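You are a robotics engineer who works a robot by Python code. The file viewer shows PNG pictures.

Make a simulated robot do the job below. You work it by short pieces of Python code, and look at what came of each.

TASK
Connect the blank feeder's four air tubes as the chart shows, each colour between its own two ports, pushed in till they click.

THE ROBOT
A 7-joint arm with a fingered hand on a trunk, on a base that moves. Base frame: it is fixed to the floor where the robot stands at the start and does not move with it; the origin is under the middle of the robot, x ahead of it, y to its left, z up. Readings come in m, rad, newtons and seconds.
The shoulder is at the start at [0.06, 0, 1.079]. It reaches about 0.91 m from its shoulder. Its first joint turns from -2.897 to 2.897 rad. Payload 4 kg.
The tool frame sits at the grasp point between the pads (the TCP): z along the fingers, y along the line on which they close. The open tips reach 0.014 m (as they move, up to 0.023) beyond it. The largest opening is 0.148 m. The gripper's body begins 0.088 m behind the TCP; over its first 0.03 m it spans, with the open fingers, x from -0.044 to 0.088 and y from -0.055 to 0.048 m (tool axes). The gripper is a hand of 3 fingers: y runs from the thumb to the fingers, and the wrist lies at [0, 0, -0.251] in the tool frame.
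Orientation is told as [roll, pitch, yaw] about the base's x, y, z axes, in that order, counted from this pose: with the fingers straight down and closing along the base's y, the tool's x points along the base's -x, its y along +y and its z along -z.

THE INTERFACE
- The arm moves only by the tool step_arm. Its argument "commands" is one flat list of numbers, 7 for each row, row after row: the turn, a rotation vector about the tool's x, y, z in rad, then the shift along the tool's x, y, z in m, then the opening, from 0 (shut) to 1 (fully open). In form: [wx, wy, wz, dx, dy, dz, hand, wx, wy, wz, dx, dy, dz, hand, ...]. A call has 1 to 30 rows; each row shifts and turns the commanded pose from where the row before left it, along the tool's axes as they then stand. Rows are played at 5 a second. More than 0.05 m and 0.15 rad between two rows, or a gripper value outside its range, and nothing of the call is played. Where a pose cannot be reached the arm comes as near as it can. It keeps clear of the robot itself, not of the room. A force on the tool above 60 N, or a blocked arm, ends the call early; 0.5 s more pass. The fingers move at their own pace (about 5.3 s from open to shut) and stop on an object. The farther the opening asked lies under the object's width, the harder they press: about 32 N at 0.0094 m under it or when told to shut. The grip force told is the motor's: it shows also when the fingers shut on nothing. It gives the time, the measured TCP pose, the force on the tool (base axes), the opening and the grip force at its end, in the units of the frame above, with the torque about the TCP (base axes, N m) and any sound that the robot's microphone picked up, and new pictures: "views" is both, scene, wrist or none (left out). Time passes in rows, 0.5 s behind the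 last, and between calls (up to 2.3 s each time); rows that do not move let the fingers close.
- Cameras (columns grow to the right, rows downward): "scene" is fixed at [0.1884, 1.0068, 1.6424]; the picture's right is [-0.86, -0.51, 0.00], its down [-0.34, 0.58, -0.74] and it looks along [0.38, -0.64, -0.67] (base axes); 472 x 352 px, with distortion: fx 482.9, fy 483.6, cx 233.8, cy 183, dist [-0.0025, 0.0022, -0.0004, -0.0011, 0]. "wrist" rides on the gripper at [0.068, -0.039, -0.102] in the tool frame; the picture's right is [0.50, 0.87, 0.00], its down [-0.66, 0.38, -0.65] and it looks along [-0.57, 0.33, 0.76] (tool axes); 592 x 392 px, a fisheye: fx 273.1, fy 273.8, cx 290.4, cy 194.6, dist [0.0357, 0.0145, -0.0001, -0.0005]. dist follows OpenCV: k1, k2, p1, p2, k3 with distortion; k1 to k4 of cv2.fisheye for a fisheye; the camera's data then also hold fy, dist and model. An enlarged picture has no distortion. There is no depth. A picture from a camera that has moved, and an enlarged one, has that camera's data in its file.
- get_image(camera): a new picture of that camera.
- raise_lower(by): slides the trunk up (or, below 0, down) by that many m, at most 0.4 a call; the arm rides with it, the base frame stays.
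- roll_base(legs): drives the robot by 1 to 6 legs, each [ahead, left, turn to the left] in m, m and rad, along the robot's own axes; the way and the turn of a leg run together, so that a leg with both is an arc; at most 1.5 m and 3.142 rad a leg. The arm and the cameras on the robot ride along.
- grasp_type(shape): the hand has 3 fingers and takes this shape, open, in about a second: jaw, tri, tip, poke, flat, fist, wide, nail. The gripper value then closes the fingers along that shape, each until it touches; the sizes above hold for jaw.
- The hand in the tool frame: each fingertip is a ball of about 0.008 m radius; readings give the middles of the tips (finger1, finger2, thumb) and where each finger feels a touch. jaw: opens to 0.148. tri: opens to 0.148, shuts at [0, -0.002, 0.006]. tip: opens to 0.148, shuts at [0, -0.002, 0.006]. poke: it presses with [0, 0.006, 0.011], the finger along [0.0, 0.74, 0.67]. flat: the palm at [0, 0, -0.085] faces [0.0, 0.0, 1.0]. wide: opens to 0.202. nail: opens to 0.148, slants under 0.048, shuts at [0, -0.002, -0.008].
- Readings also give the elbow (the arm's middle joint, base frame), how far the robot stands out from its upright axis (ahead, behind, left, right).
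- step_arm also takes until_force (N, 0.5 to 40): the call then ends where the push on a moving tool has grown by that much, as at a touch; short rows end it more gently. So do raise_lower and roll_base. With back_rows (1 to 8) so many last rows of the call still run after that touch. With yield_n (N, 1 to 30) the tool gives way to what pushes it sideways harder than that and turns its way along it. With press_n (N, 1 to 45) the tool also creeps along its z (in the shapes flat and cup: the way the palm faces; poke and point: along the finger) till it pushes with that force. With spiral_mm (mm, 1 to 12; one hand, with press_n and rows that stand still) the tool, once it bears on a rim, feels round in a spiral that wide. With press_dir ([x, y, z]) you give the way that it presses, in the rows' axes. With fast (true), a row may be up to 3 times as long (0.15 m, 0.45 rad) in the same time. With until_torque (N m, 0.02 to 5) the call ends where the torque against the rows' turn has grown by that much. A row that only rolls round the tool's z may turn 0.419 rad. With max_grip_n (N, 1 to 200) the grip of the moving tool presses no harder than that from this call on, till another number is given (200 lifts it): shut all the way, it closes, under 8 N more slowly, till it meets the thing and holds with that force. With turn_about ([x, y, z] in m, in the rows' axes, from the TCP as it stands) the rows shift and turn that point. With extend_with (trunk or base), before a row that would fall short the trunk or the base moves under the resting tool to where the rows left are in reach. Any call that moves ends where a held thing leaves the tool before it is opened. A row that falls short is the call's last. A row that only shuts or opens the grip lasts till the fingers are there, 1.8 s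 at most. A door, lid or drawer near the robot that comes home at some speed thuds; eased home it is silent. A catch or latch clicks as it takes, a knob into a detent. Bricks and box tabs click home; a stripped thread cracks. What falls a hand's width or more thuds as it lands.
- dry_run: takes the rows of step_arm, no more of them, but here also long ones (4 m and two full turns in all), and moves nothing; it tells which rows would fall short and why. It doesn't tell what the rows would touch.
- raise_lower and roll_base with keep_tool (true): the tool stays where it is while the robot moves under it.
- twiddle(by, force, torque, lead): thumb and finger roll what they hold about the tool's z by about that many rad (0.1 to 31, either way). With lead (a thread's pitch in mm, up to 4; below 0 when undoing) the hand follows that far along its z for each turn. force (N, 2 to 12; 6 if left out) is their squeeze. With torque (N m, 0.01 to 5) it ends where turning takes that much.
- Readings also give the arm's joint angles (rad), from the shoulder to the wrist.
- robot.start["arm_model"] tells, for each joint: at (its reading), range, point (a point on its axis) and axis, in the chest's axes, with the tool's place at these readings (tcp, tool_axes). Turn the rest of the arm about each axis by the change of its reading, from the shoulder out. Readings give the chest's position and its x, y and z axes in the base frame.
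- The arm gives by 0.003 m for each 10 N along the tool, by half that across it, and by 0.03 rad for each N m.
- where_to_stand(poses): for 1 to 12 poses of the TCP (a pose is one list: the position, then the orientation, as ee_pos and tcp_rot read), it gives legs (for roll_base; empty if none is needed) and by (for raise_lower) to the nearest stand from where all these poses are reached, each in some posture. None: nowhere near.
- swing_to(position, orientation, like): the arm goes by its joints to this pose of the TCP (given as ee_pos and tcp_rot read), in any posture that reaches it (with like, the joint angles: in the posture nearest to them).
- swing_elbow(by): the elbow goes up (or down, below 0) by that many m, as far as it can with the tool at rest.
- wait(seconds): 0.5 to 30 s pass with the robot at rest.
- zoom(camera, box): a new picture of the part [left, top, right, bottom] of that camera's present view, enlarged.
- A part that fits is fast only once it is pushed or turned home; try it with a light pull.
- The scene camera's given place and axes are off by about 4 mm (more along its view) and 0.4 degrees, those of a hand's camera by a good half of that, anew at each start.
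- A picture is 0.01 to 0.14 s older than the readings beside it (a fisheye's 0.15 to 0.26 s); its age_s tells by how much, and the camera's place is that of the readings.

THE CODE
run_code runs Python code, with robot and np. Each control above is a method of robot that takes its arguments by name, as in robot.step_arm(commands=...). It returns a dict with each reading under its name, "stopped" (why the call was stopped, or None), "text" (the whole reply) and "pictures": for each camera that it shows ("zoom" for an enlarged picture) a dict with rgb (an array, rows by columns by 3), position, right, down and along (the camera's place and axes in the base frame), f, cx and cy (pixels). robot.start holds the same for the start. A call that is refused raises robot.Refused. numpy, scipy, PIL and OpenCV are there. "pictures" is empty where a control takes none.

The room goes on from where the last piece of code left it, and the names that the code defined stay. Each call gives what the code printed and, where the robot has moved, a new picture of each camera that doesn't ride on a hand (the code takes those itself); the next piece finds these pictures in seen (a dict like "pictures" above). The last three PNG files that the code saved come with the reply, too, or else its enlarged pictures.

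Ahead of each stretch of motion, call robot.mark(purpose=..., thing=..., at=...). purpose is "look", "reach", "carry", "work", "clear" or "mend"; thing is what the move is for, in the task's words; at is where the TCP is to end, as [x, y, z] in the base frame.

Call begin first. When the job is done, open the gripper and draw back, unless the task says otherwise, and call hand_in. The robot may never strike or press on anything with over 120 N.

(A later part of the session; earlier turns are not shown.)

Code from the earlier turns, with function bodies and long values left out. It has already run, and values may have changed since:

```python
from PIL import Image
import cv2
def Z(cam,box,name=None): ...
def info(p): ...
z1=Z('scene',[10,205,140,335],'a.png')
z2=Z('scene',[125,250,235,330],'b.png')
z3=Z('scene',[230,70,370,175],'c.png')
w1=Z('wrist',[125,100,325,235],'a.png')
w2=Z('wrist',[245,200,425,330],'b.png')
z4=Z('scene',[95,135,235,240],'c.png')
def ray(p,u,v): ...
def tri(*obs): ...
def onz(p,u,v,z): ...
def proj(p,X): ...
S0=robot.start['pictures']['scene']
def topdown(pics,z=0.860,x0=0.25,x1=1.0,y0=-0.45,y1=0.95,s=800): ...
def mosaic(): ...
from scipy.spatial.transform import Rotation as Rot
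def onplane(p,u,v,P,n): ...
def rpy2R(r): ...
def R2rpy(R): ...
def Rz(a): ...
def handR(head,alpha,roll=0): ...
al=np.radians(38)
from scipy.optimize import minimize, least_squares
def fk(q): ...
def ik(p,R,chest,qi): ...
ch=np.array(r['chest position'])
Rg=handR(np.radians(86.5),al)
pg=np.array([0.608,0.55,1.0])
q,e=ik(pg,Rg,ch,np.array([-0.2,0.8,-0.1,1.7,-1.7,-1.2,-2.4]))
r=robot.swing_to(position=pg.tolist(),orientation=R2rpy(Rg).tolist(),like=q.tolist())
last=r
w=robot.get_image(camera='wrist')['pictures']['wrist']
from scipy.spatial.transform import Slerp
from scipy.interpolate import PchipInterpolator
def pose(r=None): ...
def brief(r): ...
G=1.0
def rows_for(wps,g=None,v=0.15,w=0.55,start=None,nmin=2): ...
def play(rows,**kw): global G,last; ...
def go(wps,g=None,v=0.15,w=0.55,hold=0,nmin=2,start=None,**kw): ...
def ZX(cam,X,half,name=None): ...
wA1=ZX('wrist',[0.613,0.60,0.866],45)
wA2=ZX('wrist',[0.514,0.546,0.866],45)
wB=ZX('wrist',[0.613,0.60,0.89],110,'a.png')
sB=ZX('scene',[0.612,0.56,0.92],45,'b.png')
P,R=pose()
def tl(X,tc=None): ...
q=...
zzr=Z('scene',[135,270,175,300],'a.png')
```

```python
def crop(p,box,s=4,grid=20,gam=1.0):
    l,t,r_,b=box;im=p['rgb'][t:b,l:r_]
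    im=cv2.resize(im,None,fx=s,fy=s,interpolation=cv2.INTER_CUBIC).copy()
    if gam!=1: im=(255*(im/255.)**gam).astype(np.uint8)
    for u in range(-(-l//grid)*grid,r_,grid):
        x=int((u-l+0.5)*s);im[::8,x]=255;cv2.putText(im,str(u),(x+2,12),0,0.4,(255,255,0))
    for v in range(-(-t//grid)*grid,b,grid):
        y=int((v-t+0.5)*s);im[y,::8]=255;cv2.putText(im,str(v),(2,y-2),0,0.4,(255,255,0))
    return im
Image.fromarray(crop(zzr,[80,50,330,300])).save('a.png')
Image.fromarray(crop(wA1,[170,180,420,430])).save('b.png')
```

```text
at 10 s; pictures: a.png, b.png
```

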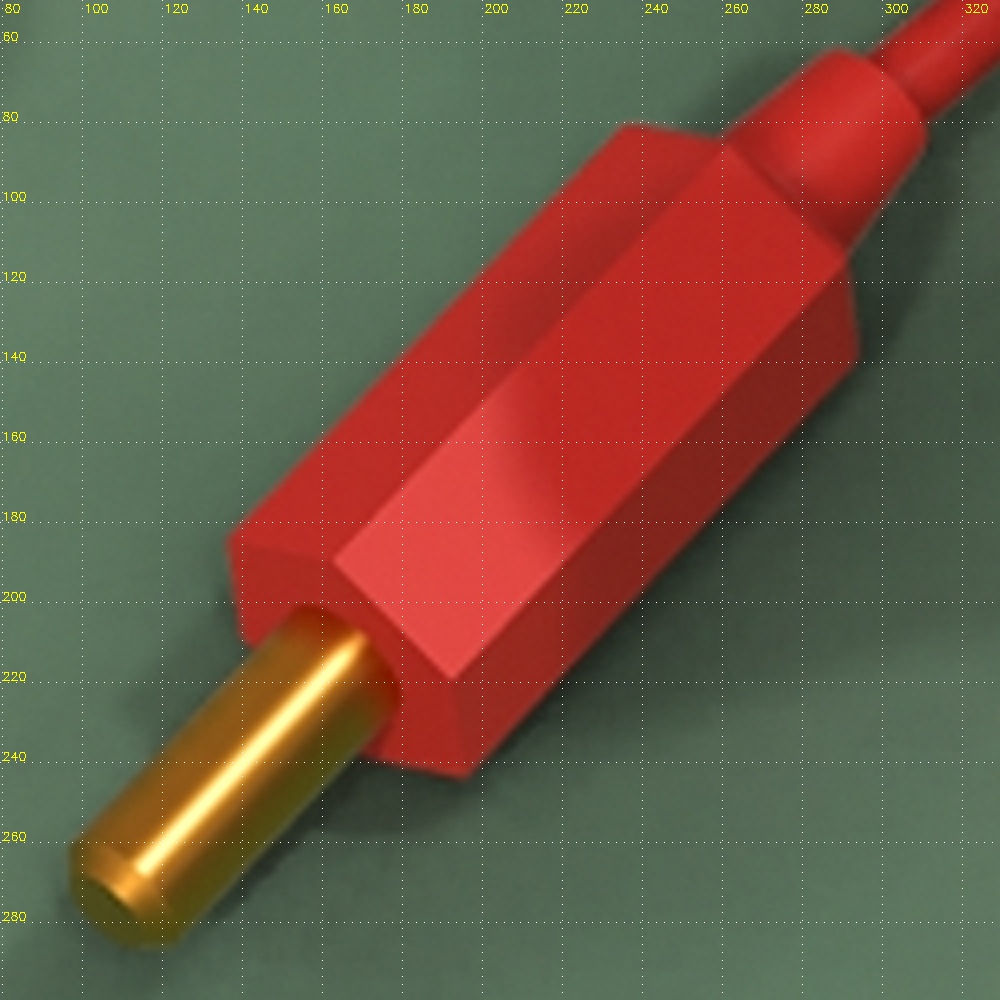

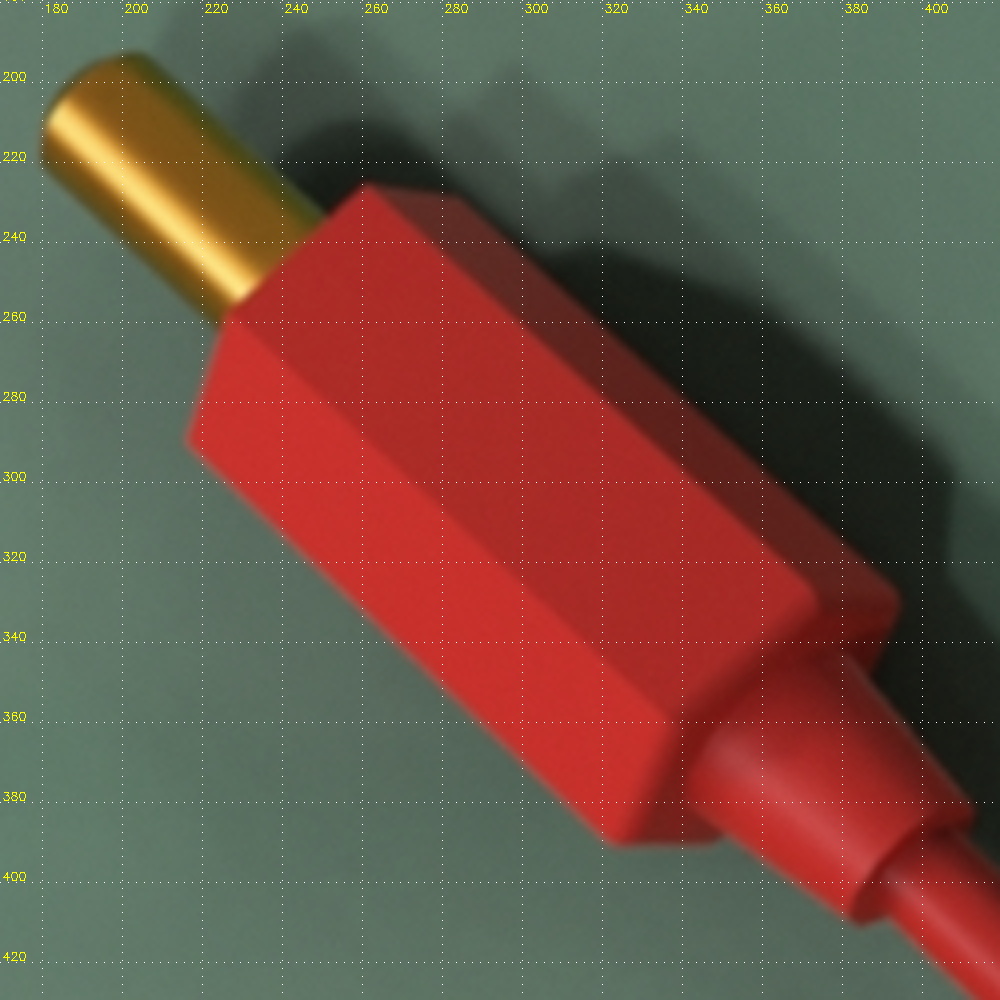

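```python
def plugR(yaw,pitch,roll): return Rot.from_euler('ZYX',[yaw,-pitch,roll]).as_matrix()   # x axis fwd, y left, z up
def vert(k,x,Rh): # k=0 top, +1 to the left
    a=k*np.pi/3;return np.array([x,Rh*np.sin(a),Rh*np.cos(a)])
obsS=[(0,0,163,189.5),(1,0,192.5,219),(2,0,196,244.5),(-1,0,136,184),(-2,0,139.5,209),(0,1,261,85),(1,1,291,114),(2,1,295,139.5),(-1,1,235.5,80)]
obsW=[(0,0,227,258),(1,0,216,290),(-1,0,261,225),(-2,0,284.5,228.5),(0,1,339,360),(1,1,324,392),(-1,1,375,329),(-2,1,395.5,328.5)]
def res(x,split=True):
    Rp=plugR(*x[3:6]);o=[]
    for p,ob,off in ((zzr,obsS,x[8]*ee),(wA1,obsW,0)):
        for k,e,u,v in ob: o+=list((proj(p,x[:3]+off+Rp@vert(k,-e*x[6],x[7]))-[u,v]))
    return np.array(o)
ee=np.cross(ray(zzr,200,150)[1],ray(wA1,300,300)[1]);ee/=np.linalg.norm(ee)
s=least_squares(res,[0.614,0.611,0.866,1.5,0,0,0.026,0.0075,0],x_scale=[1e-3]*3+[.02]*3+[1e-3]*3);print(s.x,np.degrees(s.x[3:6]),np.abs(s.fun).max(),ee)
Rp=plugR(*s.x[3:6]);F=s.x[:3]
for L in (0.014,0.015,0.016): print(L,proj(zzr,F+s.x[8]*ee+Rp[:,0]*L),proj(wA1,F+Rp[:,0]*L),proj(wB,F+Rp[:,0]*L))
print('stem dia',33/wA1['f']*((F-wA1['position'])@wA1['along']), 'tube',17/wA1['f']*((F-wA1['position'])@wA1['along']))
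print(wB['f'],wB['cx'],wB['cy'],tl(wB['position']),tl(wA1['position'],wA1['tcp']))
def overlay_tips(p,im=None):
    im=p['rgb'].copy() if im is None else im;P,R=p['tcp']
    for t in p['tips']:
        X=P+R@t;u=proj(p,X);rr=0.008*p['f']/((X-p['position'])@p['along'])
        cv2.circle(im,(int(u[0]*16),int(u[1]*16)),int(rr*16),(255,255,0),1,cv2.LINE_AA,4)
    return im
Image.fromarray(overlay_tips(wB)).resize((1184,1184)).save('a.png');Image.fromarray(overlay_tips(sB)).resize((944,702)).save('b.png')
```

```text
[ 0.6166  0.6116  0.863   1.5429  0.0195 -0.0444  0.0254  0.007  -0.0017] [88.3998  1.1163 -2.5451] 1.6283563001767334 [0.7782 0.6193 0.1041]
0.014 [111.0653 273.1903] [192.8994 206.0273] [296.6121 249.2701]
0.015 [107.0762 277.4503] [188.9235 202.3368] [294.5731 247.1439]
0.016 [103.0816 281.7162] [184.9599 198.6578] [292.5428 245.0267]
stem dia 0.005239933754516287 tube 0.0026993598129326324
634.8 237.5 397.0 [ 0.0675 -0.04   -0.103 ] [ 0.0701 -0.0395 -0.1021]
at 10 s; pictures: a.png, b.png
```

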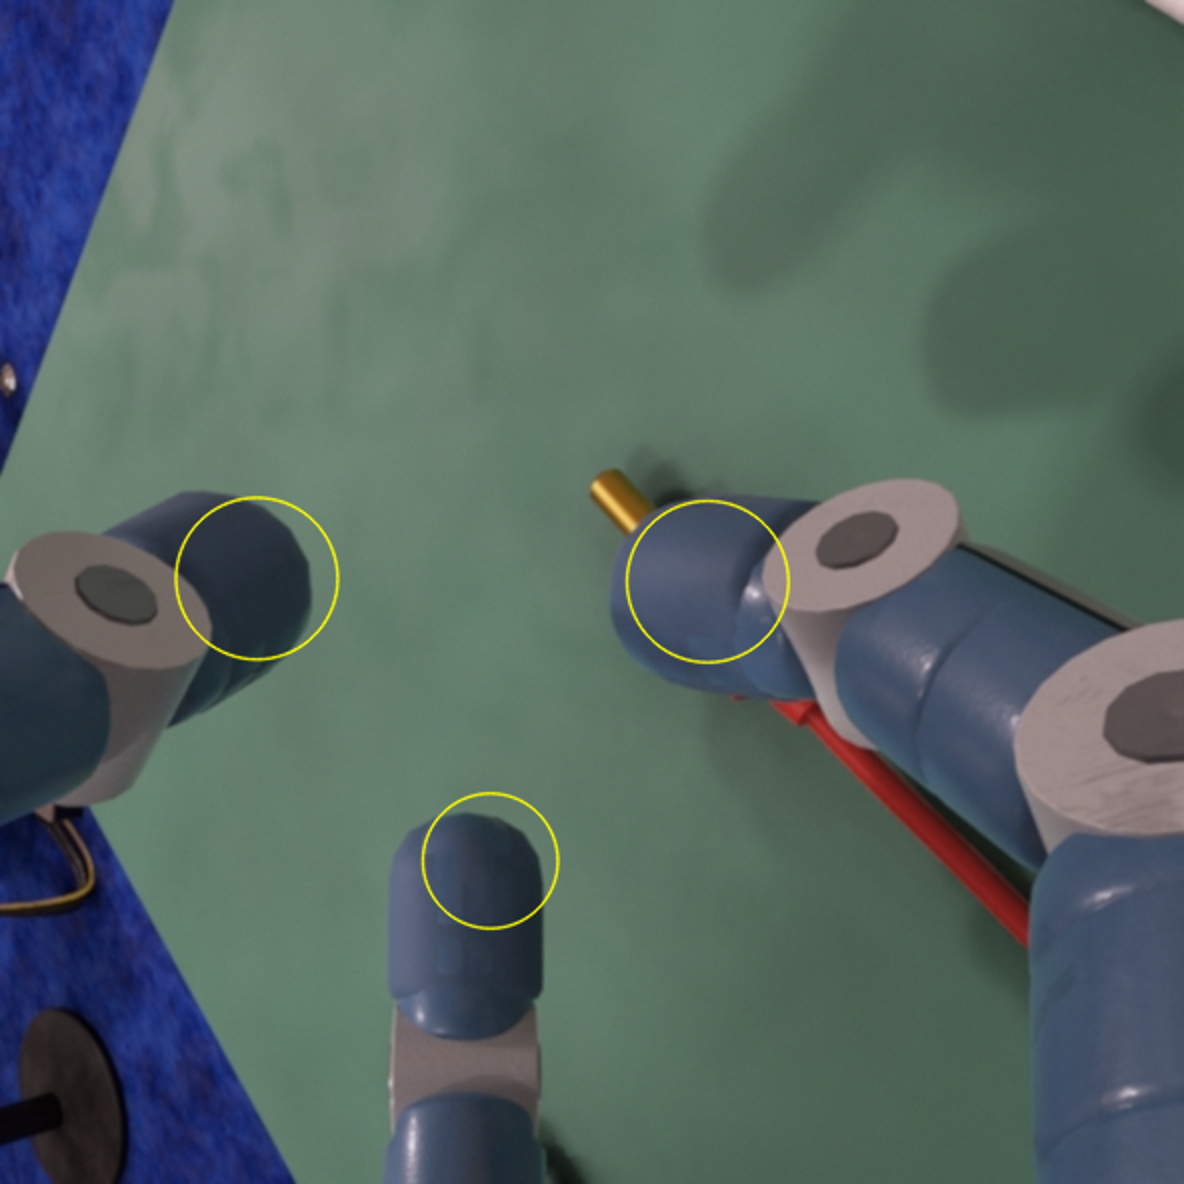

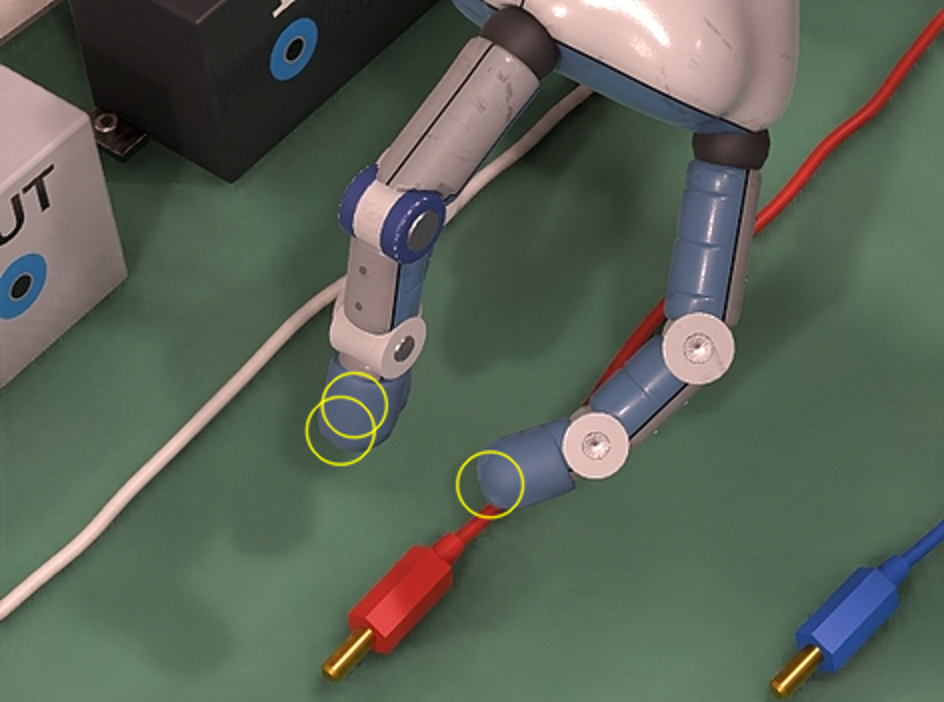

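```python
r=robot.get_image(camera='wrist');print(r.keys());print(info(r['pictures']['wrist']))
print(last['text'])
r=robot.wait(seconds=0.5);print(r['text'])
w=robot.get_image(camera='wrist')['pictures']['wrist'];print(info(w))
for p,tc in ((w,pose(r)),(wA1,wA1['tcp']),(w1,pose(robot.start))):
    print(tl(p['position'],tc),tc[1].T@p['right'],tc[1].T@p['down'],tc[1].T@p['along'])
```

```text
dict_keys(['stopped', 'text', 'taken', 'pictures'])
{'position': [0.679, 0.5244, 1.0154], 'right': [0.4659, -0.5653, -0.6806], 'down': [-0.7023, -0.7042, 0.1041], 'along': [-0.5382, 0.4295, -0.7252], 'f': 273.1, 'cx': 290.4, 'cy': 194.6, 'fy': 273.8, 'dist': [0.0357, 0.0145, -0.0001, -0.0005], 'model': 'fisheye', 'age_s': 0.222}
t: 10.4
ee_pos: [0.6153, 0.5848, 0.9202]
tcp_rot: [-0.905, 0.002, 3.079]
wrist_force: [-0.2, -0.5, 0.3]
moment: [-0.01, 0.0, -0.01]
grip_width: 0.034
finger_force: 0.1
shape: jaw
fingertips: [[0.0218, 0.0128, 0.006], [-0.0218, 0.0134, 0.0059], [-0.0002, -0.026, 0.0061]]
joint angles: [-0.103, 0.691, -0.052, 1.826, -1.89, -1.005, -2.381]
elbow: [0.3808, 0.383, 1.3144]
joints allow a turn about the tool's z of: [5.411, -0.698]
trunk travel left (down, up): [-0.514, 0.076]
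robot x, y, heading: [0.0814, 0.3611, 0.001]
stands out: [0.623, 0.325, 0.338, 0.324]
chest position: [0.0803, 0.3602, 1.0785]
chest axes: [[1.0, 0.0, -0.0001], [0.0, 1.0, -0.0001], [0.0001, 0.0001, 1.0]]
t: 10.9
ee_pos: [0.6155, 0.5848, 0.9199]
tcp_rot: [-0.905, 0.004, 3.079]
wrist_force: [-0.9, 0.9, -0.5]
mean force: [0.03, 0.49, 0.04]
moment: [0.01, 0.0, -0.02]
grip_width: 0.034
finger_force: 0.0
shape: jaw
fingertips: [[0.0218, 0.0128, 0.006], [-0.0218, 0.0134, 0.0059], [-0.0002, -0.026, 0.0061]]
joint angles: [-0.103, 0.691, -0.052, 1.826, -1.888, -1.004, -2.382]
elbow: [0.3808, 0.383, 1.3144]
trunk travel left (down, up): [-0.514, 0.076]
robot x, y, heading: [0.0814, 0.3611, 0.001]
stands out: [0.623, 0.325, 0.338, 0.324]
chest position: [0.0803, 0.3601, 1.0785]
chest axes: [[1.0, 0.0, -0.0001], [0.0, 1.0, -0.0001], [0.0001, 0.0001, 1.0]]
{'position': [0.6791, 0.5244, 1.0152], 'right': [0.4662, -0.5655, -0.6803], 'down': [-0.7027, -0.7039, 0.1036], 'along': [-0.5375, 0.4297, -0.7256], 'f': 273.1, 'cx': 290.4, 'cy': 194.6, 'fy': 273.8, 'dist': [0.0357, 0.0145, -0.0001, -0.0005], 'model': 'fisheye', 'age_s': 0.232}
[ 0.0676 -0.04   -0.103 ] [0.4979 0.8672 0.0005] [-0.6569  0.3775 -0.6527] [-0.5662  0.3247  0.7576]
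[ 0.0701 -0.0395 -0.1021] [ 0.4998  0.8661 -0.0018] [-0.657   0.3777 -0.6525] [-0.5644  0.3273  0.7578]
[ 0.0678 -0.0399 -0.1017] [ 0.5009  0.8655 -0.0011] [-0.6561  0.379  -0.6526] [-0.5644  0.3276  0.7577]
at 11 s; pictures: scene
```

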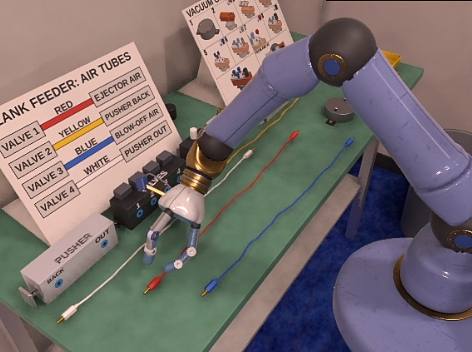

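```python
CAMP=np.array([0.068,-0.0393,-0.102]);_r=np.array([0.5,0.8660254,0]);_a=np.array([-0.5655,0.3265,0.7573]);_a/=np.linalg.norm(_a);CAMR=np.array([_r,np.cross(_a,_r),_a]).T
def camR(p):
    M=np.array([p['right'],p['down'],p['along']]).T;U,_,Vt=np.linalg.svd(M);return U@Vt
def tcp_from_cam(p):
    R=camR(p)@CAMR.T;return p['position']-R@CAMP,R
def isS(p): return abs(p['position'][2]-1.6424)<0.02
CAL={'S':np.zeros(6),'W':np.zeros(6)}
def C(p,cal=None,ex=None):
    c=(cal or CAL)['S' if isS(p) else 'W']
    if '_M' not in p: p['_M']=camR(p)
    M=p['_M'];q=dict(p)
    if ex is not None: c=c+ex
    M2=M@Rot.from_rotvec(c[3:]).as_matrix();q['position']=p['position']+M@c[:3];q['right'],q['down'],q['along']=M2.T;return q
OBS=[]  # (name,pic,u,v,sigma)
for n,a,b in [('V1',(z4,151,261),(w2,449,394)),('V2',(z4,197.5,221),(w2,415,380)),('V3',(z4,242,182.5),(w2,378,366)),('V4',(z4,284,146),(w2,340,351)),('EJ',(z4,377.5,66),(w2,239.5,313)),('OUT',(z1,315,104),(w2,523,423)),
 ('Yl',(z4,309,216),(w2,394,317)),('Yr',(z3,254,68),(w1,108,345)),('Rr',(z3,215,218),(w1,453,404)),('Br',(z3,401,241),(w1,489,222)),('Wr',(z3,61,281),(w2,208,212)),
 ('screw',(z3,339,171),(w1,334,274)),('screw2',(z3,98,171),(w1,371,487))]:
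    OBS+=[(n,*a,1.2),(n,*b,1.2)]
for k,e,u,v in obsS:
    for k2,e2,u2,v2 in obsW:
        if (k,e)==(k2,e2): OBS+=[('rv%d%d'%(k,e),zzr,u,v,1.5),('rv%d%d'%(k,e),wA1,u2,v2,1.5)]
OBS+=[('rt',zzr,111,273.2,1.5),('rt',wA1,193,206,1.5),('rt',wB,303.5,243,1.5),('bt',z2,330,199,1.5),('bt',wA2,815-592,138,2)]
HOBS=[(sB,wB,-90,0,-1,202,173.5),(sB,wB,-90,1,-1,211,114.5),(sB,wB,150,0,1,298,222.5),(sB,wB,150,1,1,348.5,174),(wB,wB,-90,0,1,58,297),(wB,wB,30,0,-1,428.5,269.5),(wB,wB,30,1,-1,586,358)]
def vkey(p): return tuple(np.round(p['position'],4))
def BA():
    global CAL,LM,EX
    names=sorted({o[0] for o in OBS if sum(1 for q in OBS if q[0]==o[0])>1});views=sorted({vkey(o[1]) for o in OBS if not isS(o[1])})
    L0=[tri(*[(C(o[1]),o[2],o[3]) for o in OBS if o[0]==n])[0] for n in names]
    x0=np.r_[CAL['S'],CAL['W'],[0.044,-0.015,0.055,-0.046,0.009,0.011],np.zeros(6*len(views)),np.ravel(L0)]
    def un(x):
        return {'S':x[:6],'W':x[6:12]},x[12:18],dict(zip(views,x[18:18+6*len(views)].reshape(-1,6))),dict(zip(names,x[18+6*len(views):].reshape(-1,3)))
    def f(x):
        cal,h,ex,lm=un(x);o=[x[:6]/[.003,.003,.005,.005,.005,.005],x[6:12]/[.002,.002,.003,.003,.003,.003]];cache={}
        for e in ex.values(): o.append(e/[.0006,.0006,.0006,.0012,.0012,.0012])
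        for n,p,u,v,s in OBS:
            if n in lm:
                if id(p) not in cache: cache[id(p)]=C(p,cal,ex.get(vkey(p)))
                o.append((proj(cache[id(p)],lm[n])-[u,v])/s)
        for p,pw,ang,j,sg,u,v in HOBS:
            a=np.radians(ang);X=np.array([np.cos(a),np.sin(a),0])*h[2*j]+[0,0,h[2*j+1]]+sg*h[4+j]*np.array([-np.sin(a),np.cos(a),0])
            P,R=tcp_from_cam(C(pw,{'W':np.zeros(6)},ex[vkey(pw)]));o.append((proj(C(p,cal,ex.get(vkey(p))),P+R@X)-[u,v])/1.5)
        return np.concatenate(o)
    s=least_squares(f,x0,x_scale=1e-3);CAL,h,EX,LM=un(s.x);sd=np.sqrt(np.diag(np.linalg.inv(s.jac.T@s.jac)))
    print(CAL,'sd',sd[:12],h,'rms',np.sqrt(np.mean(s.fun**2)),np.abs(s.fun).max());return s
s=BA();print(EX);print({k:v for k,v in LM.items()})
for p in (wB,sB): p['tcp']=tcp_from_cam(wB)
Image.fromarray(overlay_tips(C(wB))).save('a.png');Image.fromarray(overlay_tips(C(sB))).resize((944,702)).save('b.png')
```

```text
{'S': array([-0.0014,  0.0009, -0.0029, -0.0012, -0.0019,  0.0055]), 'W': array([-0.0009, -0.0006, -0.002 ,  0.0077, -0.0007,  0.0104])} sd [0.0025 0.0024 0.004  0.0026 0.0025 0.0026 0.0004 0.0015 0.0017 0.0021
 0.0027 0.0022] [ 0.0399 -0.0131  0.0526 -0.0417  0.0093  0.0085] rms 1.2024707832693315 8.056039815246777
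{(np.float64(0.2763), np.float64(-0.1267), np.float64(1.2364)): array([ 0.0001, -0.0002, -0.    ,  0.001 ,  0.0004, -0.0012]), (np.float64(0.674), np.float64(0.4898), np.float64(1.0939)): array([ 0.0004, -0.0006,  0.    ,  0.0006,  0.0004, -0.    ]), (np.float64(0.679), np.float64(0.5244), np.float64(1.0154)): array([-0.0004,  0.0006, -0.0003, -0.    , -0.0007, -0.0002])}
{'Br': array([ 0.4507, -0.0325,  0.8562]), 'EJ': array([0.7333, 0.2277, 0.8797]), 'OUT': array([0.7577, 0.5821, 0.8809]), 'Rr': array([0.5915, 0.0155, 0.8568]), 'V1': array([0.7501, 0.4762, 0.8807]), 'V2': array([0.7466, 0.4306, 0.8805]), 'V3': array([0.7437, 0.3843, 0.8803]), 'V4': array([0.7406, 0.3383, 0.8802]), 'Wr': array([0.6593, 0.1507, 0.8576]), 'Yl': array([0.6987, 0.3707, 0.8591]), 'Yr': array([ 0.6598, -0.2133,  0.8551]), 'bt': array([0.5212, 0.5747, 0.8599]), 'rt': array([0.6197, 0.6281, 0.8614]), 'rv-10': array([0.625 , 0.6138, 0.8651]), 'rv-11': array([0.624 , 0.5881, 0.8644]), 'rv-20': array([0.6253, 0.6138, 0.8579]), 'rv00': array([0.6187, 0.6139, 0.8681]), 'rv01': array([0.6179, 0.5884, 0.8675]), 'rv10': array([0.6128, 0.6142, 0.8645]), 'rv11': array([0.6119, 0.5887, 0.8639]), 'screw': array([ 0.5307, -0.0998,  0.8552]), 'screw2': array([0.7082, 0.0002, 0.8535])}
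at 11 s; pictures: a.png, b.png
```

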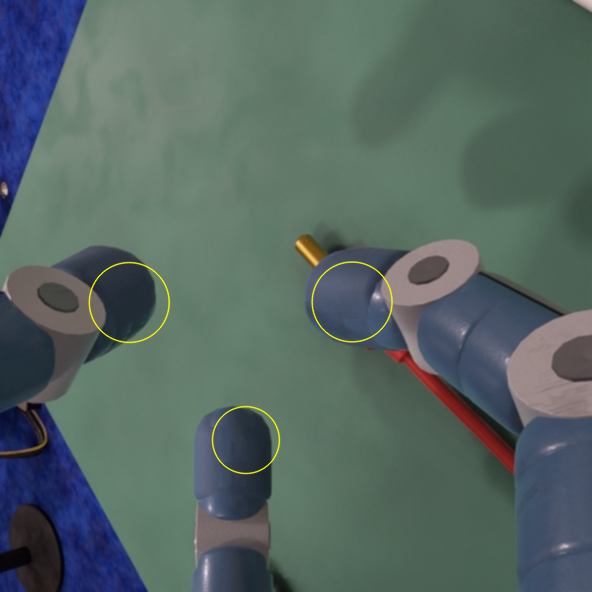

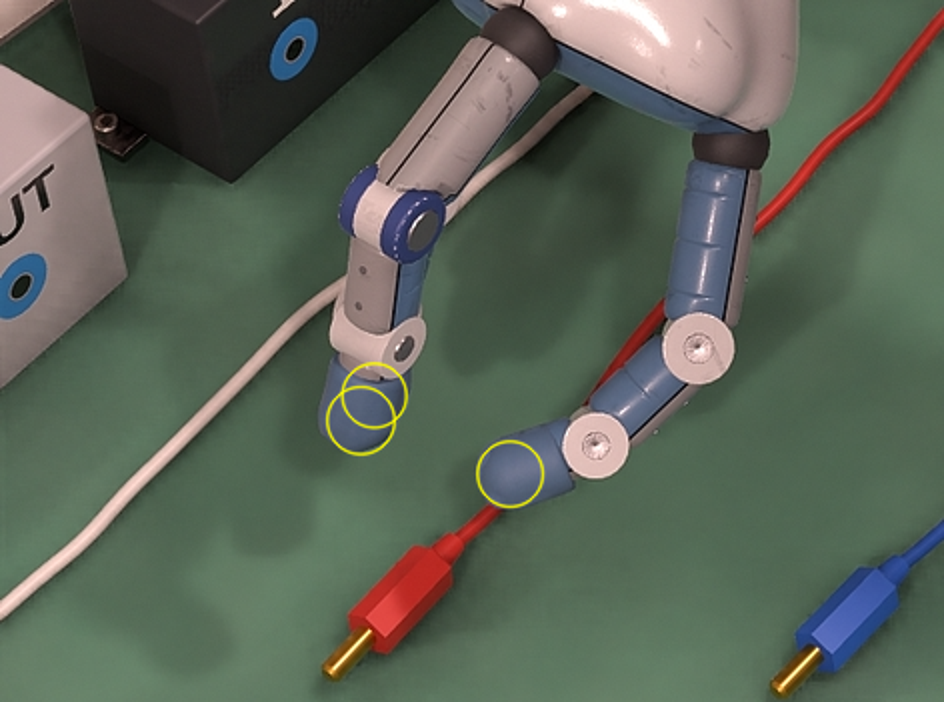

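```python
LEVEL=[['V1','V2','V3','V4','EJ','OUT','BACK','BO'],['Yl','Yr','Rr','Br','Wr','rt','bt']]
def BA(verbose=True):
    global CAL,LM,EX
    names=sorted({o[0] for o in OBS if sum(1 for q in OBS if q[0]==o[0])>1});views=sorted({vkey(o[1]) for o in OBS if not isS(o[1])})
    L0=[tri(*[(C(o[1]),o[2],o[3]) for o in OBS if o[0]==n])[0] for n in names]
    x0=np.r_[CAL['S'],CAL['W'],[0.044,-0.015,0.055,-0.046,0.009,0.011,1.1],np.zeros(6*len(views)),np.ravel(L0)]
    def un(x):
        return {'S':x[:6],'W':x[6:12]},x[12:19],dict(zip(views,x[19:19+6*len(views)].reshape(-1,6))),dict(zip(names,x[19+6*len(views):].reshape(-1,3)))
    def f(x):
        cal,h,ex,lm=un(x);o=[x[:6]/[.003,.003,.005,.005,.005,.005],x[6:12]/[.002,.002,.003,.003,.003,.003]];cache={}
        for e in ex.values(): o.append(e/[.0006,.0006,.0006,.0012,.0012,.0012])
        for L,sg in zip(LEVEL,(0.0002,0.0005)):
            z=np.array([lm[n][2] for n in L if n in lm]);o.append((z-z.mean())/sg)
        for n,p,u,v,s in OBS:
            if n in lm:
                if id(p) not in cache: cache[id(p)]=C(p,cal,ex.get(vkey(p)))
                o.append((proj(cache[id(p)],lm[n])-[u,v])/s)
        P,R=tcp_from_cam(C(wB,{'W':np.zeros(6)},ex[vkey(wB)]));cw=C(wB,cal,ex[vkey(wB)]);cs=C(sB,cal)
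        for p,pw,ang,j,sg,u,v in HOBS:
            a=np.radians(ang);X=np.array([np.cos(a),np.sin(a),0])*h[2*j]+[0,0,h[2*j+1]]+sg*h[4+j]*(h[6] if ang==-90 else 1)*np.array([-np.sin(a),np.cos(a),0])
            o.append((proj(cs if p is sB else cw,P+R@X)-[u,v])/(1.0 if p is sB else 2.0))
        o.append([(proj(cw,P+R@[-0.866*0.0255,0.5*0.0255,0.006])[0]-233)/1.0,(proj(cw,P+R@[-0.866*h[0],0.5*h[0],h[1]])[0]-232.5)/1.0])
        o.append((proj(cs,P+R@[-0.866*0.0255,0.5*0.0255,0.006])-[256,237])/1.5)
        for fn in EXTRA: o.append(fn(lm))
        return np.concatenate(o)
    s=least_squares(f,x0,x_scale=1e-3);CAL,h,EX,LM=un(s.x);sd=np.sqrt(np.diag(np.linalg.inv(s.jac.T@s.jac)))
    if verbose: print(CAL,'sd',sd[:12],h,'rms',np.sqrt(np.mean(s.fun**2)),np.abs(s.fun).max())
    return s
EXTRA=[]
s=BA();print(list(EX.values()));print(LM);print(s.fun[-18:])
Image.fromarray(overlay_tips(C(wB))).save('a.png');Image.fromarray(overlay_tips(C(sB))).resize((944,702)).save('b.png')
```

```text
{'S': array([-0.0039,  0.0001, -0.0016, -0.0016, -0.0008, -0.0042]), 'W': array([-0.0004, -0.0018,  0.0011,  0.0008,  0.0033, -0.005 ])} sd [0.0023 0.0022 0.0026 0.0021 0.0022 0.0023 0.0003 0.0006 0.0009 0.0019
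 0.0019 0.0022] [ 0.0391 -0.0135  0.052  -0.0423  0.0125  0.0109  0.6219] rms 1.0522657889858502 5.406489003180951
[array([-0.0004,  0.0004,  0.0002, -0.0004, -0.0014,  0.0001]), array([ 0.0003, -0.0003, -0.0002,  0.0005,  0.0003,  0.0004]), array([-0.0006,  0.0007,  0.0007,  0.0001, -0.0008, -0.0003])]
{'Br': array([ 0.453 , -0.0316,  0.8601]), 'EJ': array([0.7324, 0.232 , 0.8829]), 'OUT': array([0.7536, 0.5856, 0.8829]), 'Rr': array([0.5931, 0.0183, 0.8602]), 'V1': array([0.7471, 0.4799, 0.8829]), 'V2': array([0.7441, 0.4344, 0.8829]), 'V3': array([0.7415, 0.3882, 0.8829]), 'V4': array([0.7388, 0.3424, 0.8829]), 'Wr': array([0.6597, 0.1539, 0.8603]), 'Yl': array([0.6974, 0.3738, 0.8605]), 'Yr': array([ 0.6624, -0.2077,  0.8602]), 'bt': array([0.5219, 0.5734, 0.8596]), 'rt': array([0.6185, 0.6282, 0.8607]), 'rv-10': array([0.624 , 0.614 , 0.8646]), 'rv-11': array([0.6233, 0.5883, 0.864 ]), 'rv-20': array([0.6243, 0.614 , 0.8574]), 'rv00': array([0.6177, 0.614 , 0.8676]), 'rv01': array([0.6173, 0.5886, 0.867 ]), 'rv10': array([0.6119, 0.6142, 0.8639]), 'rv11': array([0.6113, 0.5888, 0.8634]), 'screw': array([ 0.5332, -0.097 ,  0.8593]), 'screw2': array([0.7093, 0.0047, 0.8573])}
[-3.2646  2.6315  0.9563  1.2862  0.6958 -5.4065  1.2202  0.6625 -4.8719
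 -2.3481 -5.0868  0.9495 -0.0651  0.6594  3.8871  3.9362 -0.2993  0.123 ]
at 11 s; pictures: a.png, b.png
```

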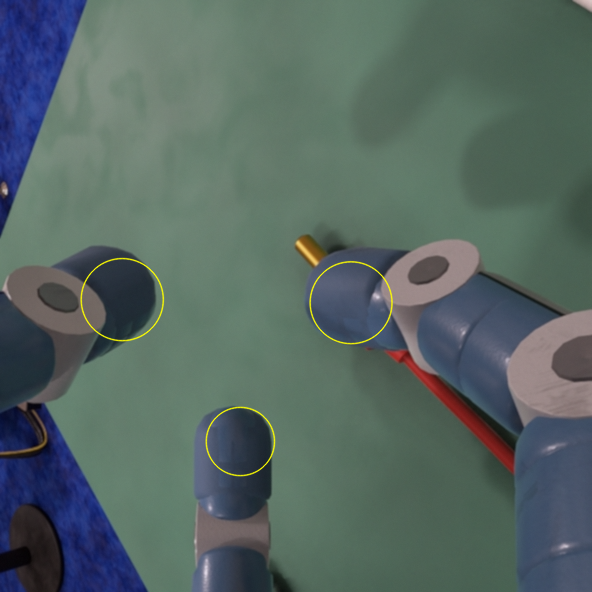

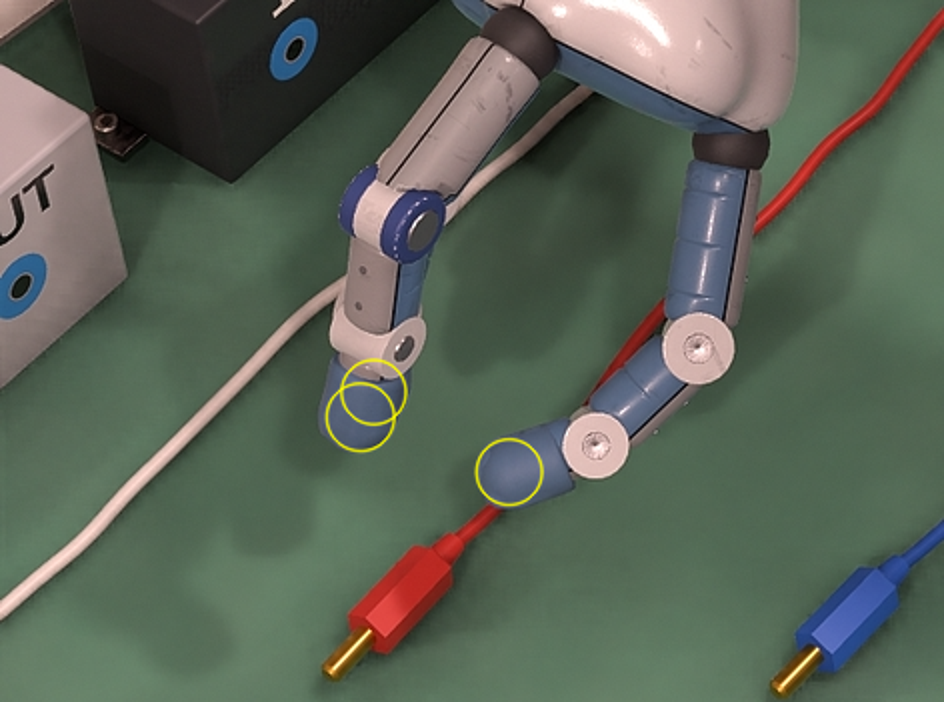

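```python
def BA(verbose=True):
    global CAL,LM,EX
    names=sorted({o[0] for o in OBS if sum(1 for q in OBS if q[0]==o[0])>1});views=sorted({vkey(o[1]) for o in OBS if not isS(o[1])})
    L0=[tri(*[(C(o[1]),o[2],o[3]) for o in OBS if o[0]==n])[0] for n in names]
    x0=np.r_[CAL['S'],CAL['W'],[0.044,-0.015,0.009,0.044,-0.015,0.009],np.zeros(6*len(views)),np.ravel(L0)]
    def un(x):
        return {'S':x[:6],'W':x[6:12]},x[12:18],dict(zip(views,x[18:18+6*len(views)].reshape(-1,6))),dict(zip(names,x[18+6*len(views):].reshape(-1,3)))
    def f(x):
        cal,h,ex,lm=un(x);o=[x[:6]/[.003,.003,.005,.005,.005,.005],x[6:12]/[.002,.002,.003,.003,.003,.003]];cache={}
        for e in ex.values(): o.append(e/[.0006,.0006,.0006,.0012,.0012,.0012])
        for L,sg in zip(LEVEL,(0.0002,0.0005)):
            z=np.array([lm[n][2] for n in L if n in lm]);o.append((z-z.mean())/sg)
        for n,p,u,v,s in OBS:
            if n in lm:
                if id(p) not in cache: cache[id(p)]=C(p,cal,ex.get(vkey(p)))
                o.append((proj(cache[id(p)],lm[n])-[u,v])/s)
        P,R=tcp_from_cam(C(wB,{'W':np.zeros(6)},ex[vkey(wB)]));cw=C(wB,cal,ex[vkey(wB)]);cs=C(sB,cal)
        for p,pw,ang,j,sg,u,v in HOBS:
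            if j: continue
            hh=h[3:] if ang==-90 else h[:3]
            a=np.radians(ang);X=np.array([np.cos(a),np.sin(a),0])*hh[0]+[0,0,hh[1]]+sg*hh[2]*np.array([-np.sin(a),np.cos(a),0])
            o.append((proj(cs if p is sB else cw,P+R@X)-[u,v])/(1.0 if p is sB else 2.0))
        o.append([(proj(cw,P+R@wB['tips'][1])[0]-233)/1.0])
        o.append((proj(cs,P+R@wB['tips'][1])-[256,237])/1.5)
        o.append(((proj(cw,P+R@wB['tips'][0])+proj(cw,P+R@wB['tips'][2]))/2-[230.5,293])/[1.5,3])
        for fn in EXTRA: o.append(fn(lm))
        return np.concatenate(o)
    s=least_squares(f,x0,x_scale=1e-3);CAL,h,EX,LM=un(s.x);sd=np.sqrt(np.diag(np.linalg.inv(s.jac.T@s.jac)))
    if verbose: print(CAL,'sd',sd[:12],h,'rms',np.sqrt(np.mean(s.fun**2)),np.abs(s.fun).max())
    return s
s=BA();print(list(EX.values()));print(LM);print(s.fun[-13:])
Image.fromarray(overlay_tips(C(wB))).save('a.png');Image.fromarray(overlay_tips(C(sB))).resize((944,702)).save('b.png')
```

```text
{'S': array([-0.002 ,  0.0003, -0.    , -0.0017, -0.0016, -0.0017]), 'W': array([ 0.0016, -0.0002,  0.0011,  0.0042, -0.0008, -0.001 ])} sd [0.0023 0.0023 0.0026 0.0021 0.0022 0.0023 0.0003 0.0006 0.0012 0.002
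 0.002  0.0023] [ 0.0414 -0.0105  0.0078  0.0357 -0.0151  0.0083] rms 0.4125952920815292 1.5819667403312299
[array([-0.0002, -0.    ,  0.0001,  0.0004, -0.0005, -0.0001]), array([ 0.0004, -0.0005, -0.0002,  0.0006,  0.0004,  0.0003]), array([-0.0006,  0.0006,  0.0003, -0.0004, -0.0005, -0.0001])]
{'Br': array([ 0.4521, -0.0307,  0.8593]), 'EJ': array([0.732 , 0.2307, 0.8815]), 'OUT': array([0.7544, 0.5835, 0.8815]), 'Rr': array([0.5921, 0.0183, 0.8593]), 'V1': array([0.7475, 0.478 , 0.8815]), 'V2': array([0.7442, 0.4326, 0.8815]), 'V3': array([0.7416, 0.3865, 0.8815]), 'V4': array([0.7387, 0.3408, 0.8815]), 'Wr': array([0.659 , 0.1533, 0.8594]), 'Yl': array([0.6972, 0.3724, 0.8595]), 'Yr': array([ 0.661 , -0.2082,  0.8593]), 'bt': array([0.5216, 0.5727, 0.8588]), 'rt': array([0.6186, 0.6269, 0.8597]), 'rv-10': array([0.624 , 0.6127, 0.8636]), 'rv-11': array([0.6232, 0.5871, 0.863 ]), 'rv-20': array([0.6243, 0.6128, 0.8564]), 'rv00': array([0.6177, 0.6128, 0.8666]), 'rv01': array([0.6172, 0.5873, 0.866 ]), 'rv10': array([0.6119, 0.6131, 0.8629]), 'rv11': array([0.6112, 0.5876, 0.8624]), 'screw': array([ 0.5321, -0.0967,  0.8584]), 'screw2': array([0.7083, 0.0041, 0.8562])}
[ 0.1298  0.2116  0.0895  0.0485 -0.1161  0.1193 -0.0559  0.0298  1.4699
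 -1.582  -0.4741 -1.2471  0.5295]
at 11 s; pictures: a.png, b.png
```

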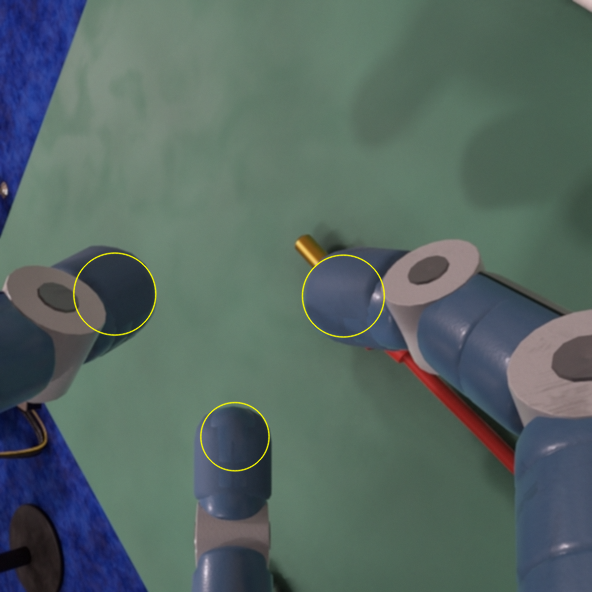

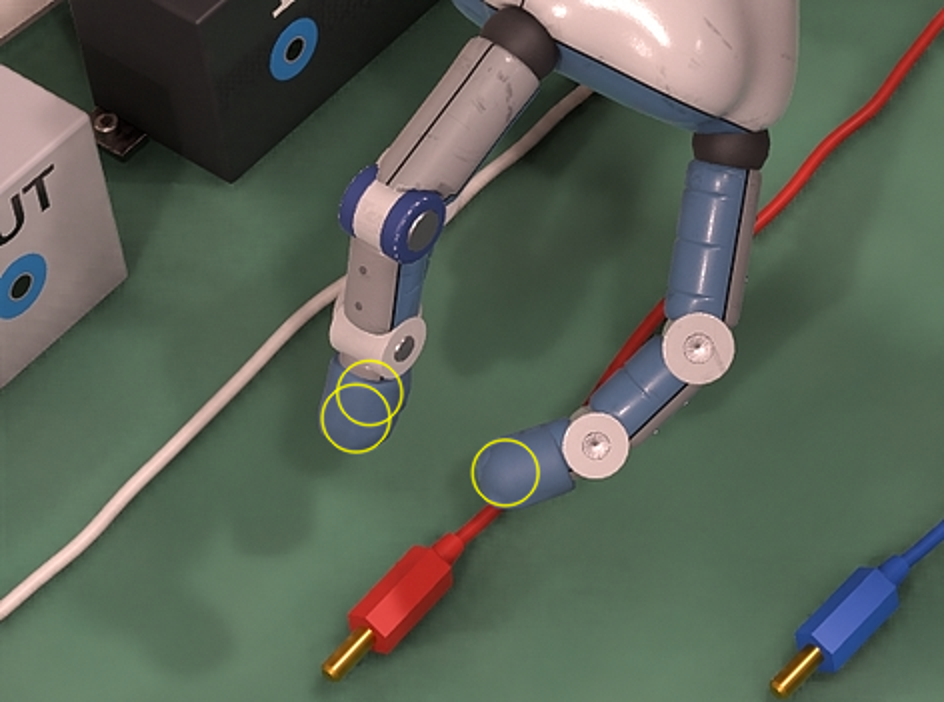

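```python
LOG=[]
def fkpose(r):
    P,R,_=fk(np.array(r['joint angles']));A=np.array(r['chest axes']).T
    return np.array(r['chest position'])+A@P,A@R
_est={}
def pose(r=None):
    if r is not None: return np.array(r['ee_pos']),rpy2R(r['tcp_rot'])
    if last['t'] not in _est:
        w=robot.get_image(camera='wrist')['pictures']['wrist']
        a=pose(last);b=tcp_from_cam(w);c=fkpose(last);LOG.append((a,b,c))
        _est[last['t']]=((a[0]+2*b[0])/3,Rot.from_matrix([a[1],b[1],b[1]]).mean().as_matrix())
    return _est[last['t']]
def report(tp,tR):
    P,R=pose();a,b,c=LOG[-1];print('err mm',(P-tp)*1e3,'deg',np.degrees(Rot.from_matrix(R@tR.T).as_rotvec()),'| ee-cam',(a[0]-b[0])*1e3,'fk-cam',(c[0]-b[0])*1e3)
last=r
ZT=0.853;PIN=np.array([0,0.0083,0.006]);al=np.radians(37)
def grasp_pose(F,yaw,back=0.0195,h=0.0085,dyaw=0,alpha=None):
    R=handR(yaw+dyaw,al if alpha is None else alpha);X=np.array([F[0]-back*np.cos(yaw),F[1]-back*np.sin(yaw),ZT+h]);return X-R@PIN,R
pg,Rg=grasp_pose([0.6180,0.6128],np.radians(88.4));print(pg)
UP=np.array([0,0,1.])
robot.mark(purpose='reach',thing='red tube, left plug',at=pg.tolist())
go([(pg+0.02*UP,Rg),(pg+0.007*UP,Rg)],g=0.17,v=0.04);report(pg+0.007*UP,Rg)
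def look(X=None,hw=75,hs=22):
    global wl,sl
    P,R=pose();X=P+R@[0,0.002,0.012] if X is None else X
    wl=ZX('wrist',X,hw);sl=ZX('scene',X,hs)
    Image.fromarray(np.hstack([wl['rgb'],np.pad(sl['rgb'],((0,wl['rgb'].shape[0]-sl['rgb'].shape[0]),(0,0),(0,0)))])).save('a.png')
look()
```

```text
[0.6175 0.5935 0.8717]
{'t': 12.6, 'stopped': None, 'ee_pos': [0.6168, 0.5943, 0.8783], 'tcp_rot': [-0.923, 0.002, 3.112], 'wrist_force': [-0.5, -1.1, 0.1], 'moment': [0.04, 0.0, 0.0], 'grip_width': 0.0249, 'finger_force': 0.1, 'fingertips': [[0.0172, 0.0102, 0.006], [-0.0171, 0.0106, 0.0056], [0.001, -0.0205, 0.0064]], 'joint angles': [-0.093, 0.812, -0.026, 1.772, -1.862, -0.997, -2.463]}
{"joints allow a turn about the tool's z of": [5.411, -0.524]}
err mm [-0.5292  0.3979 -0.298 ] deg [-0.0821 -0.0081 -0.0495] | ee-cam [-0.198   0.587  -0.2123] fk-cam [-0.7176  0.6413 -1.0267]
at 13 s; pictures: scene, a.png
```

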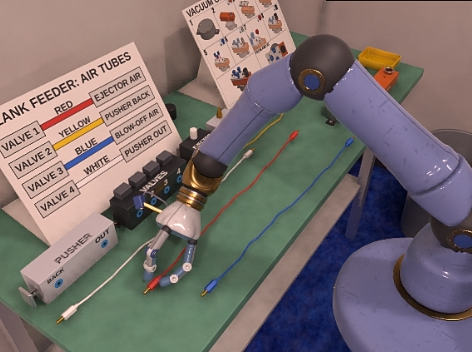

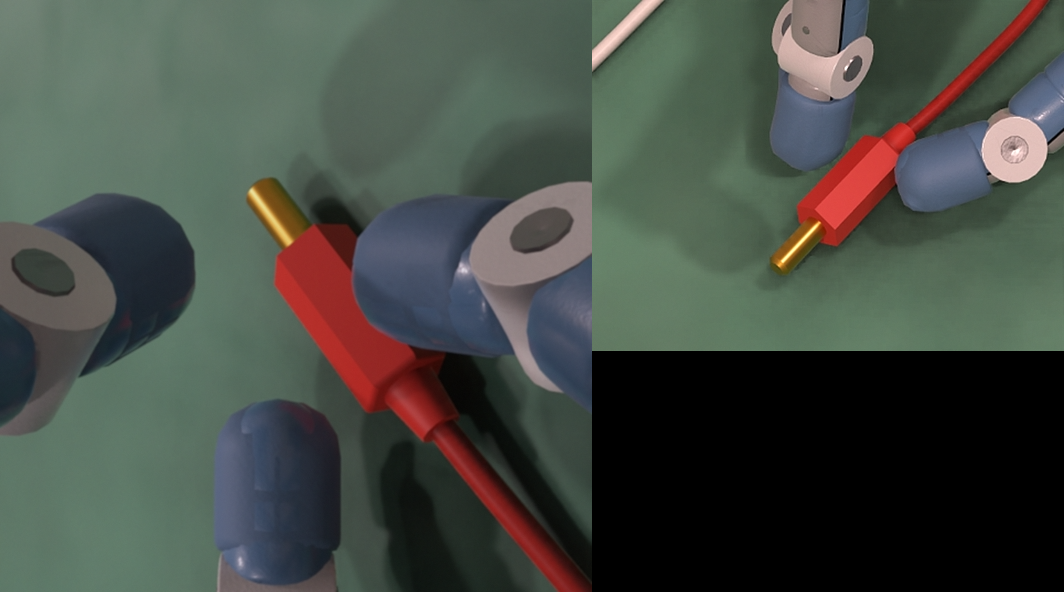

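```python
from scipy.spatial import ConvexHull
from scipy.ndimage import map_coordinates, gaussian_filter
def ring(x,r,n=32): a=np.arange(n)*2*np.pi/n;return np.c_[np.full(n,x),r*np.sin(a),r*np.cos(a)]
PARTS=[np.r_[ring(0,.0026),ring(.0132,.0026),ring(.014,.0018)],np.r_[ring(0,.00705,6),ring(-.0254,.00705,6),ring(-.026,.0065,6)],np.r_[ring(-.026,.0046),ring(-.0345,.003)]]
def pj(p,X):
    d=X-p['position'];a=d@p['along'];return np.c_[p['cx']+p['f']*(d@p['right'])/a,p['cy']+p['f']*(d@p['down'])/a]
def finger_pts(p):
    P,R=p['tcp'];o=[]
    for i,t in enumerate(p['tips']):
        a=np.radians([30,150,-90][i]);e=np.array([np.cos(a),np.sin(a),0]);r=t@e
        k1=t+e*(0.017 if i<2 else 0.012)+[0,0,-0.016 if i<2 else -0.02];k2=e*(0.045+0.4*r)+[0,0,-0.042];k3=e*0.04+[0,0,-0.095]
        for A,B,r0,r1 in ((t,k1,0.009,0.0125),(k1,k2,0.0125,0.014),(k2,k3,0.014,0.013)):
            for s in np.linspace(0,1,8): o.append(np.r_[P+R@(A+(B-A)*s),r0+(r1-r0)*s])
    o.append(np.r_[P+R@[0,0,-0.125],0.048]);o.append(np.r_[P+R@[0,0,-0.19],0.04]);o.append(np.r_[P+R@[0,0,-0.25],0.05])
    return np.array(o)
def sil(p,x,fp):
    Rp=plugR(*x[3:6]);H=[];out=[]
    for V in PARTS:
        U=pj(p,x[:3]+V@Rp.T);H.append((V,U,ConvexHull(U)))
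    sc=p['f']/((x[:3]-p['position'])@p['along'])
    for i,(V,U,h) in enumerate(H):
        vs=h.vertices;acc=0
        for a,b in zip(vs,np.roll(vs,-1)):
            d=U[b]-U[a];L=np.linalg.norm(d);n=np.array([d[1],-d[0]])/max(L,1e-9);st=0.0006*sc
            while acc<L:
                s=acc/L;acc+=st;u=U[a]+d*s;X=V[a]+(V[b]-V[a])*s
                if any(j!=i and (H[j][2].equations@np.r_[u,1]).max()<0.0005*sc for j in range(3)): continue
                if u[0]<4 or u[1]<4 or u[0]>p['rgb'].shape[1]-5 or u[1]>p['rgb'].shape[0]-5: continue
                W=x[:3]+Rp@X;dd=W-p['position'];D=np.linalg.norm(dd);dd/=D;c=fp[:,:3]-p['position'];tt=c@dd
                if np.any((np.linalg.norm(c-np.outer(tt,dd),axis=1)<fp[:,3])&(tt<D+0.002)): continue
                out.append((X,u,n))
            acc-=L
    return out,sc
def fitplug(pics,x0,prior=(.003,.003,.003,.2,.2,.3),ranges=(2.0,1.5,1.0,0.6,0.4,0.3),name='a.png',xp=None):
    ps=[C(p) for p in pics];x=np.array(x0,float);xp=x.copy() if xp is None else np.array(xp)
    ims=[gaussian_filter(cv2.cvtColor(p['rgb'],cv2.COLOR_RGB2LAB).astype(float)*[0.5,1,1],(1,1,0)) for p in ps];fps=[finger_pts(p) for p in ps]
    e=np.zeros(3);off=0
    if len(ps)>1: e=np.cross(x[:3]-ps[0]['position'],x[:3]-ps[1]['position']);e/=np.linalg.norm(e)
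    for rg in ranges:
        data=[]
        for k,(p,im,fp) in enumerate(zip(ps,ims,fps)):
            S,sc=sil(p,x+np.r_[e*off*k,0,0,0],fp)
            if not S: continue
            X,U,N=[np.array(a) for a in zip(*S)];m=max(2.5,rg*1e-3*sc);t=np.arange(-m,m+.01,0.25)
            Q=U[:,None]+N[:,None]*t[None,:,None];pr=np.stack([map_coordinates(im[...,c],[Q[...,1],Q[...,0]],order=1,mode='nearest') for c in range(3)],-1)
            g=gaussian_filter(np.linalg.norm(np.gradient(pr,axis=1),axis=2),(0,2));j=g.argmax(1);gm=g.max(1);ok=(gm>0.5)&(j>0)&(j<len(t)-1)
            data.append((k,p,X[ok],(U+N*t[j][:,None])[ok],N[ok],sc))
        def f(y):
            Rp=plugR(*y[3:6])
            return np.concatenate([((pj(p,y[:3]+e*y[6]*k+X@Rp.T)-U)*N).sum(1)/sc/(0.00025*rg+0.00005) for k,p,X,U,N,sc in data]+[(y[:6]-xp)/prior/3]*9+[[y[6]/0.001]])
        s=least_squares(f,np.r_[x,off],loss='cauchy',x_scale=[1e-3]*3+[.03]*3+[1e-3]);x=s.x[:6];off=s.x[6]
    o=[]
    for k,(p,fp) in enumerate(zip(ps,fps)):
        z=592/p['rgb'].shape[0];im=cv2.resize(p['rgb'],None,fx=z,fy=z,interpolation=cv2.INTER_CUBIC).copy()
        for X,u,n in sil(p,x+np.r_[e*off*k,0,0,0],fp)[0]: cv2.circle(im,(int(round((u[0]+.5)*z-.5)),int(round((u[1]+.5)*z-.5))),1,(0,255,255),-1)
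        o.append(im)
    if name: Image.fromarray(np.hstack(o)).save(name)
    print('plug F',x[:3],'ypr',np.degrees(x[3:]),'off mm %.2f'%(off*1e3),'n',[len(d[2]) for d in data],'inl %.2f'%np.mean(np.abs(s.fun[:-55])<1.5))
    return x
def inhand(x):
    P,R=pose();Rp=plugR(x[3],x[4],0)
    print('tips in plug frame mm',np.round([(Rp.T@(P+R@t-x[:3]))*1e3 for t in np.array(last['fingertips'])],1).tolist())
xr=fitplug([wl,sl],[0.618,0.6128,0.8597,np.radians(88.4),0,0]);inhand(xr)
```

```text
plug F [0.6195 0.6127 0.8584] ypr [87.0375  0.558  -0.7814] off mm 0.65 n [80, 127] inl 0.89
tips in plug frame mm [[-19.8, -15.7, 8.5], [-21.1, 18.6, 8.4], [-1.1, 0.9, 32.6]]
at 13 s; pictures: a.png
```

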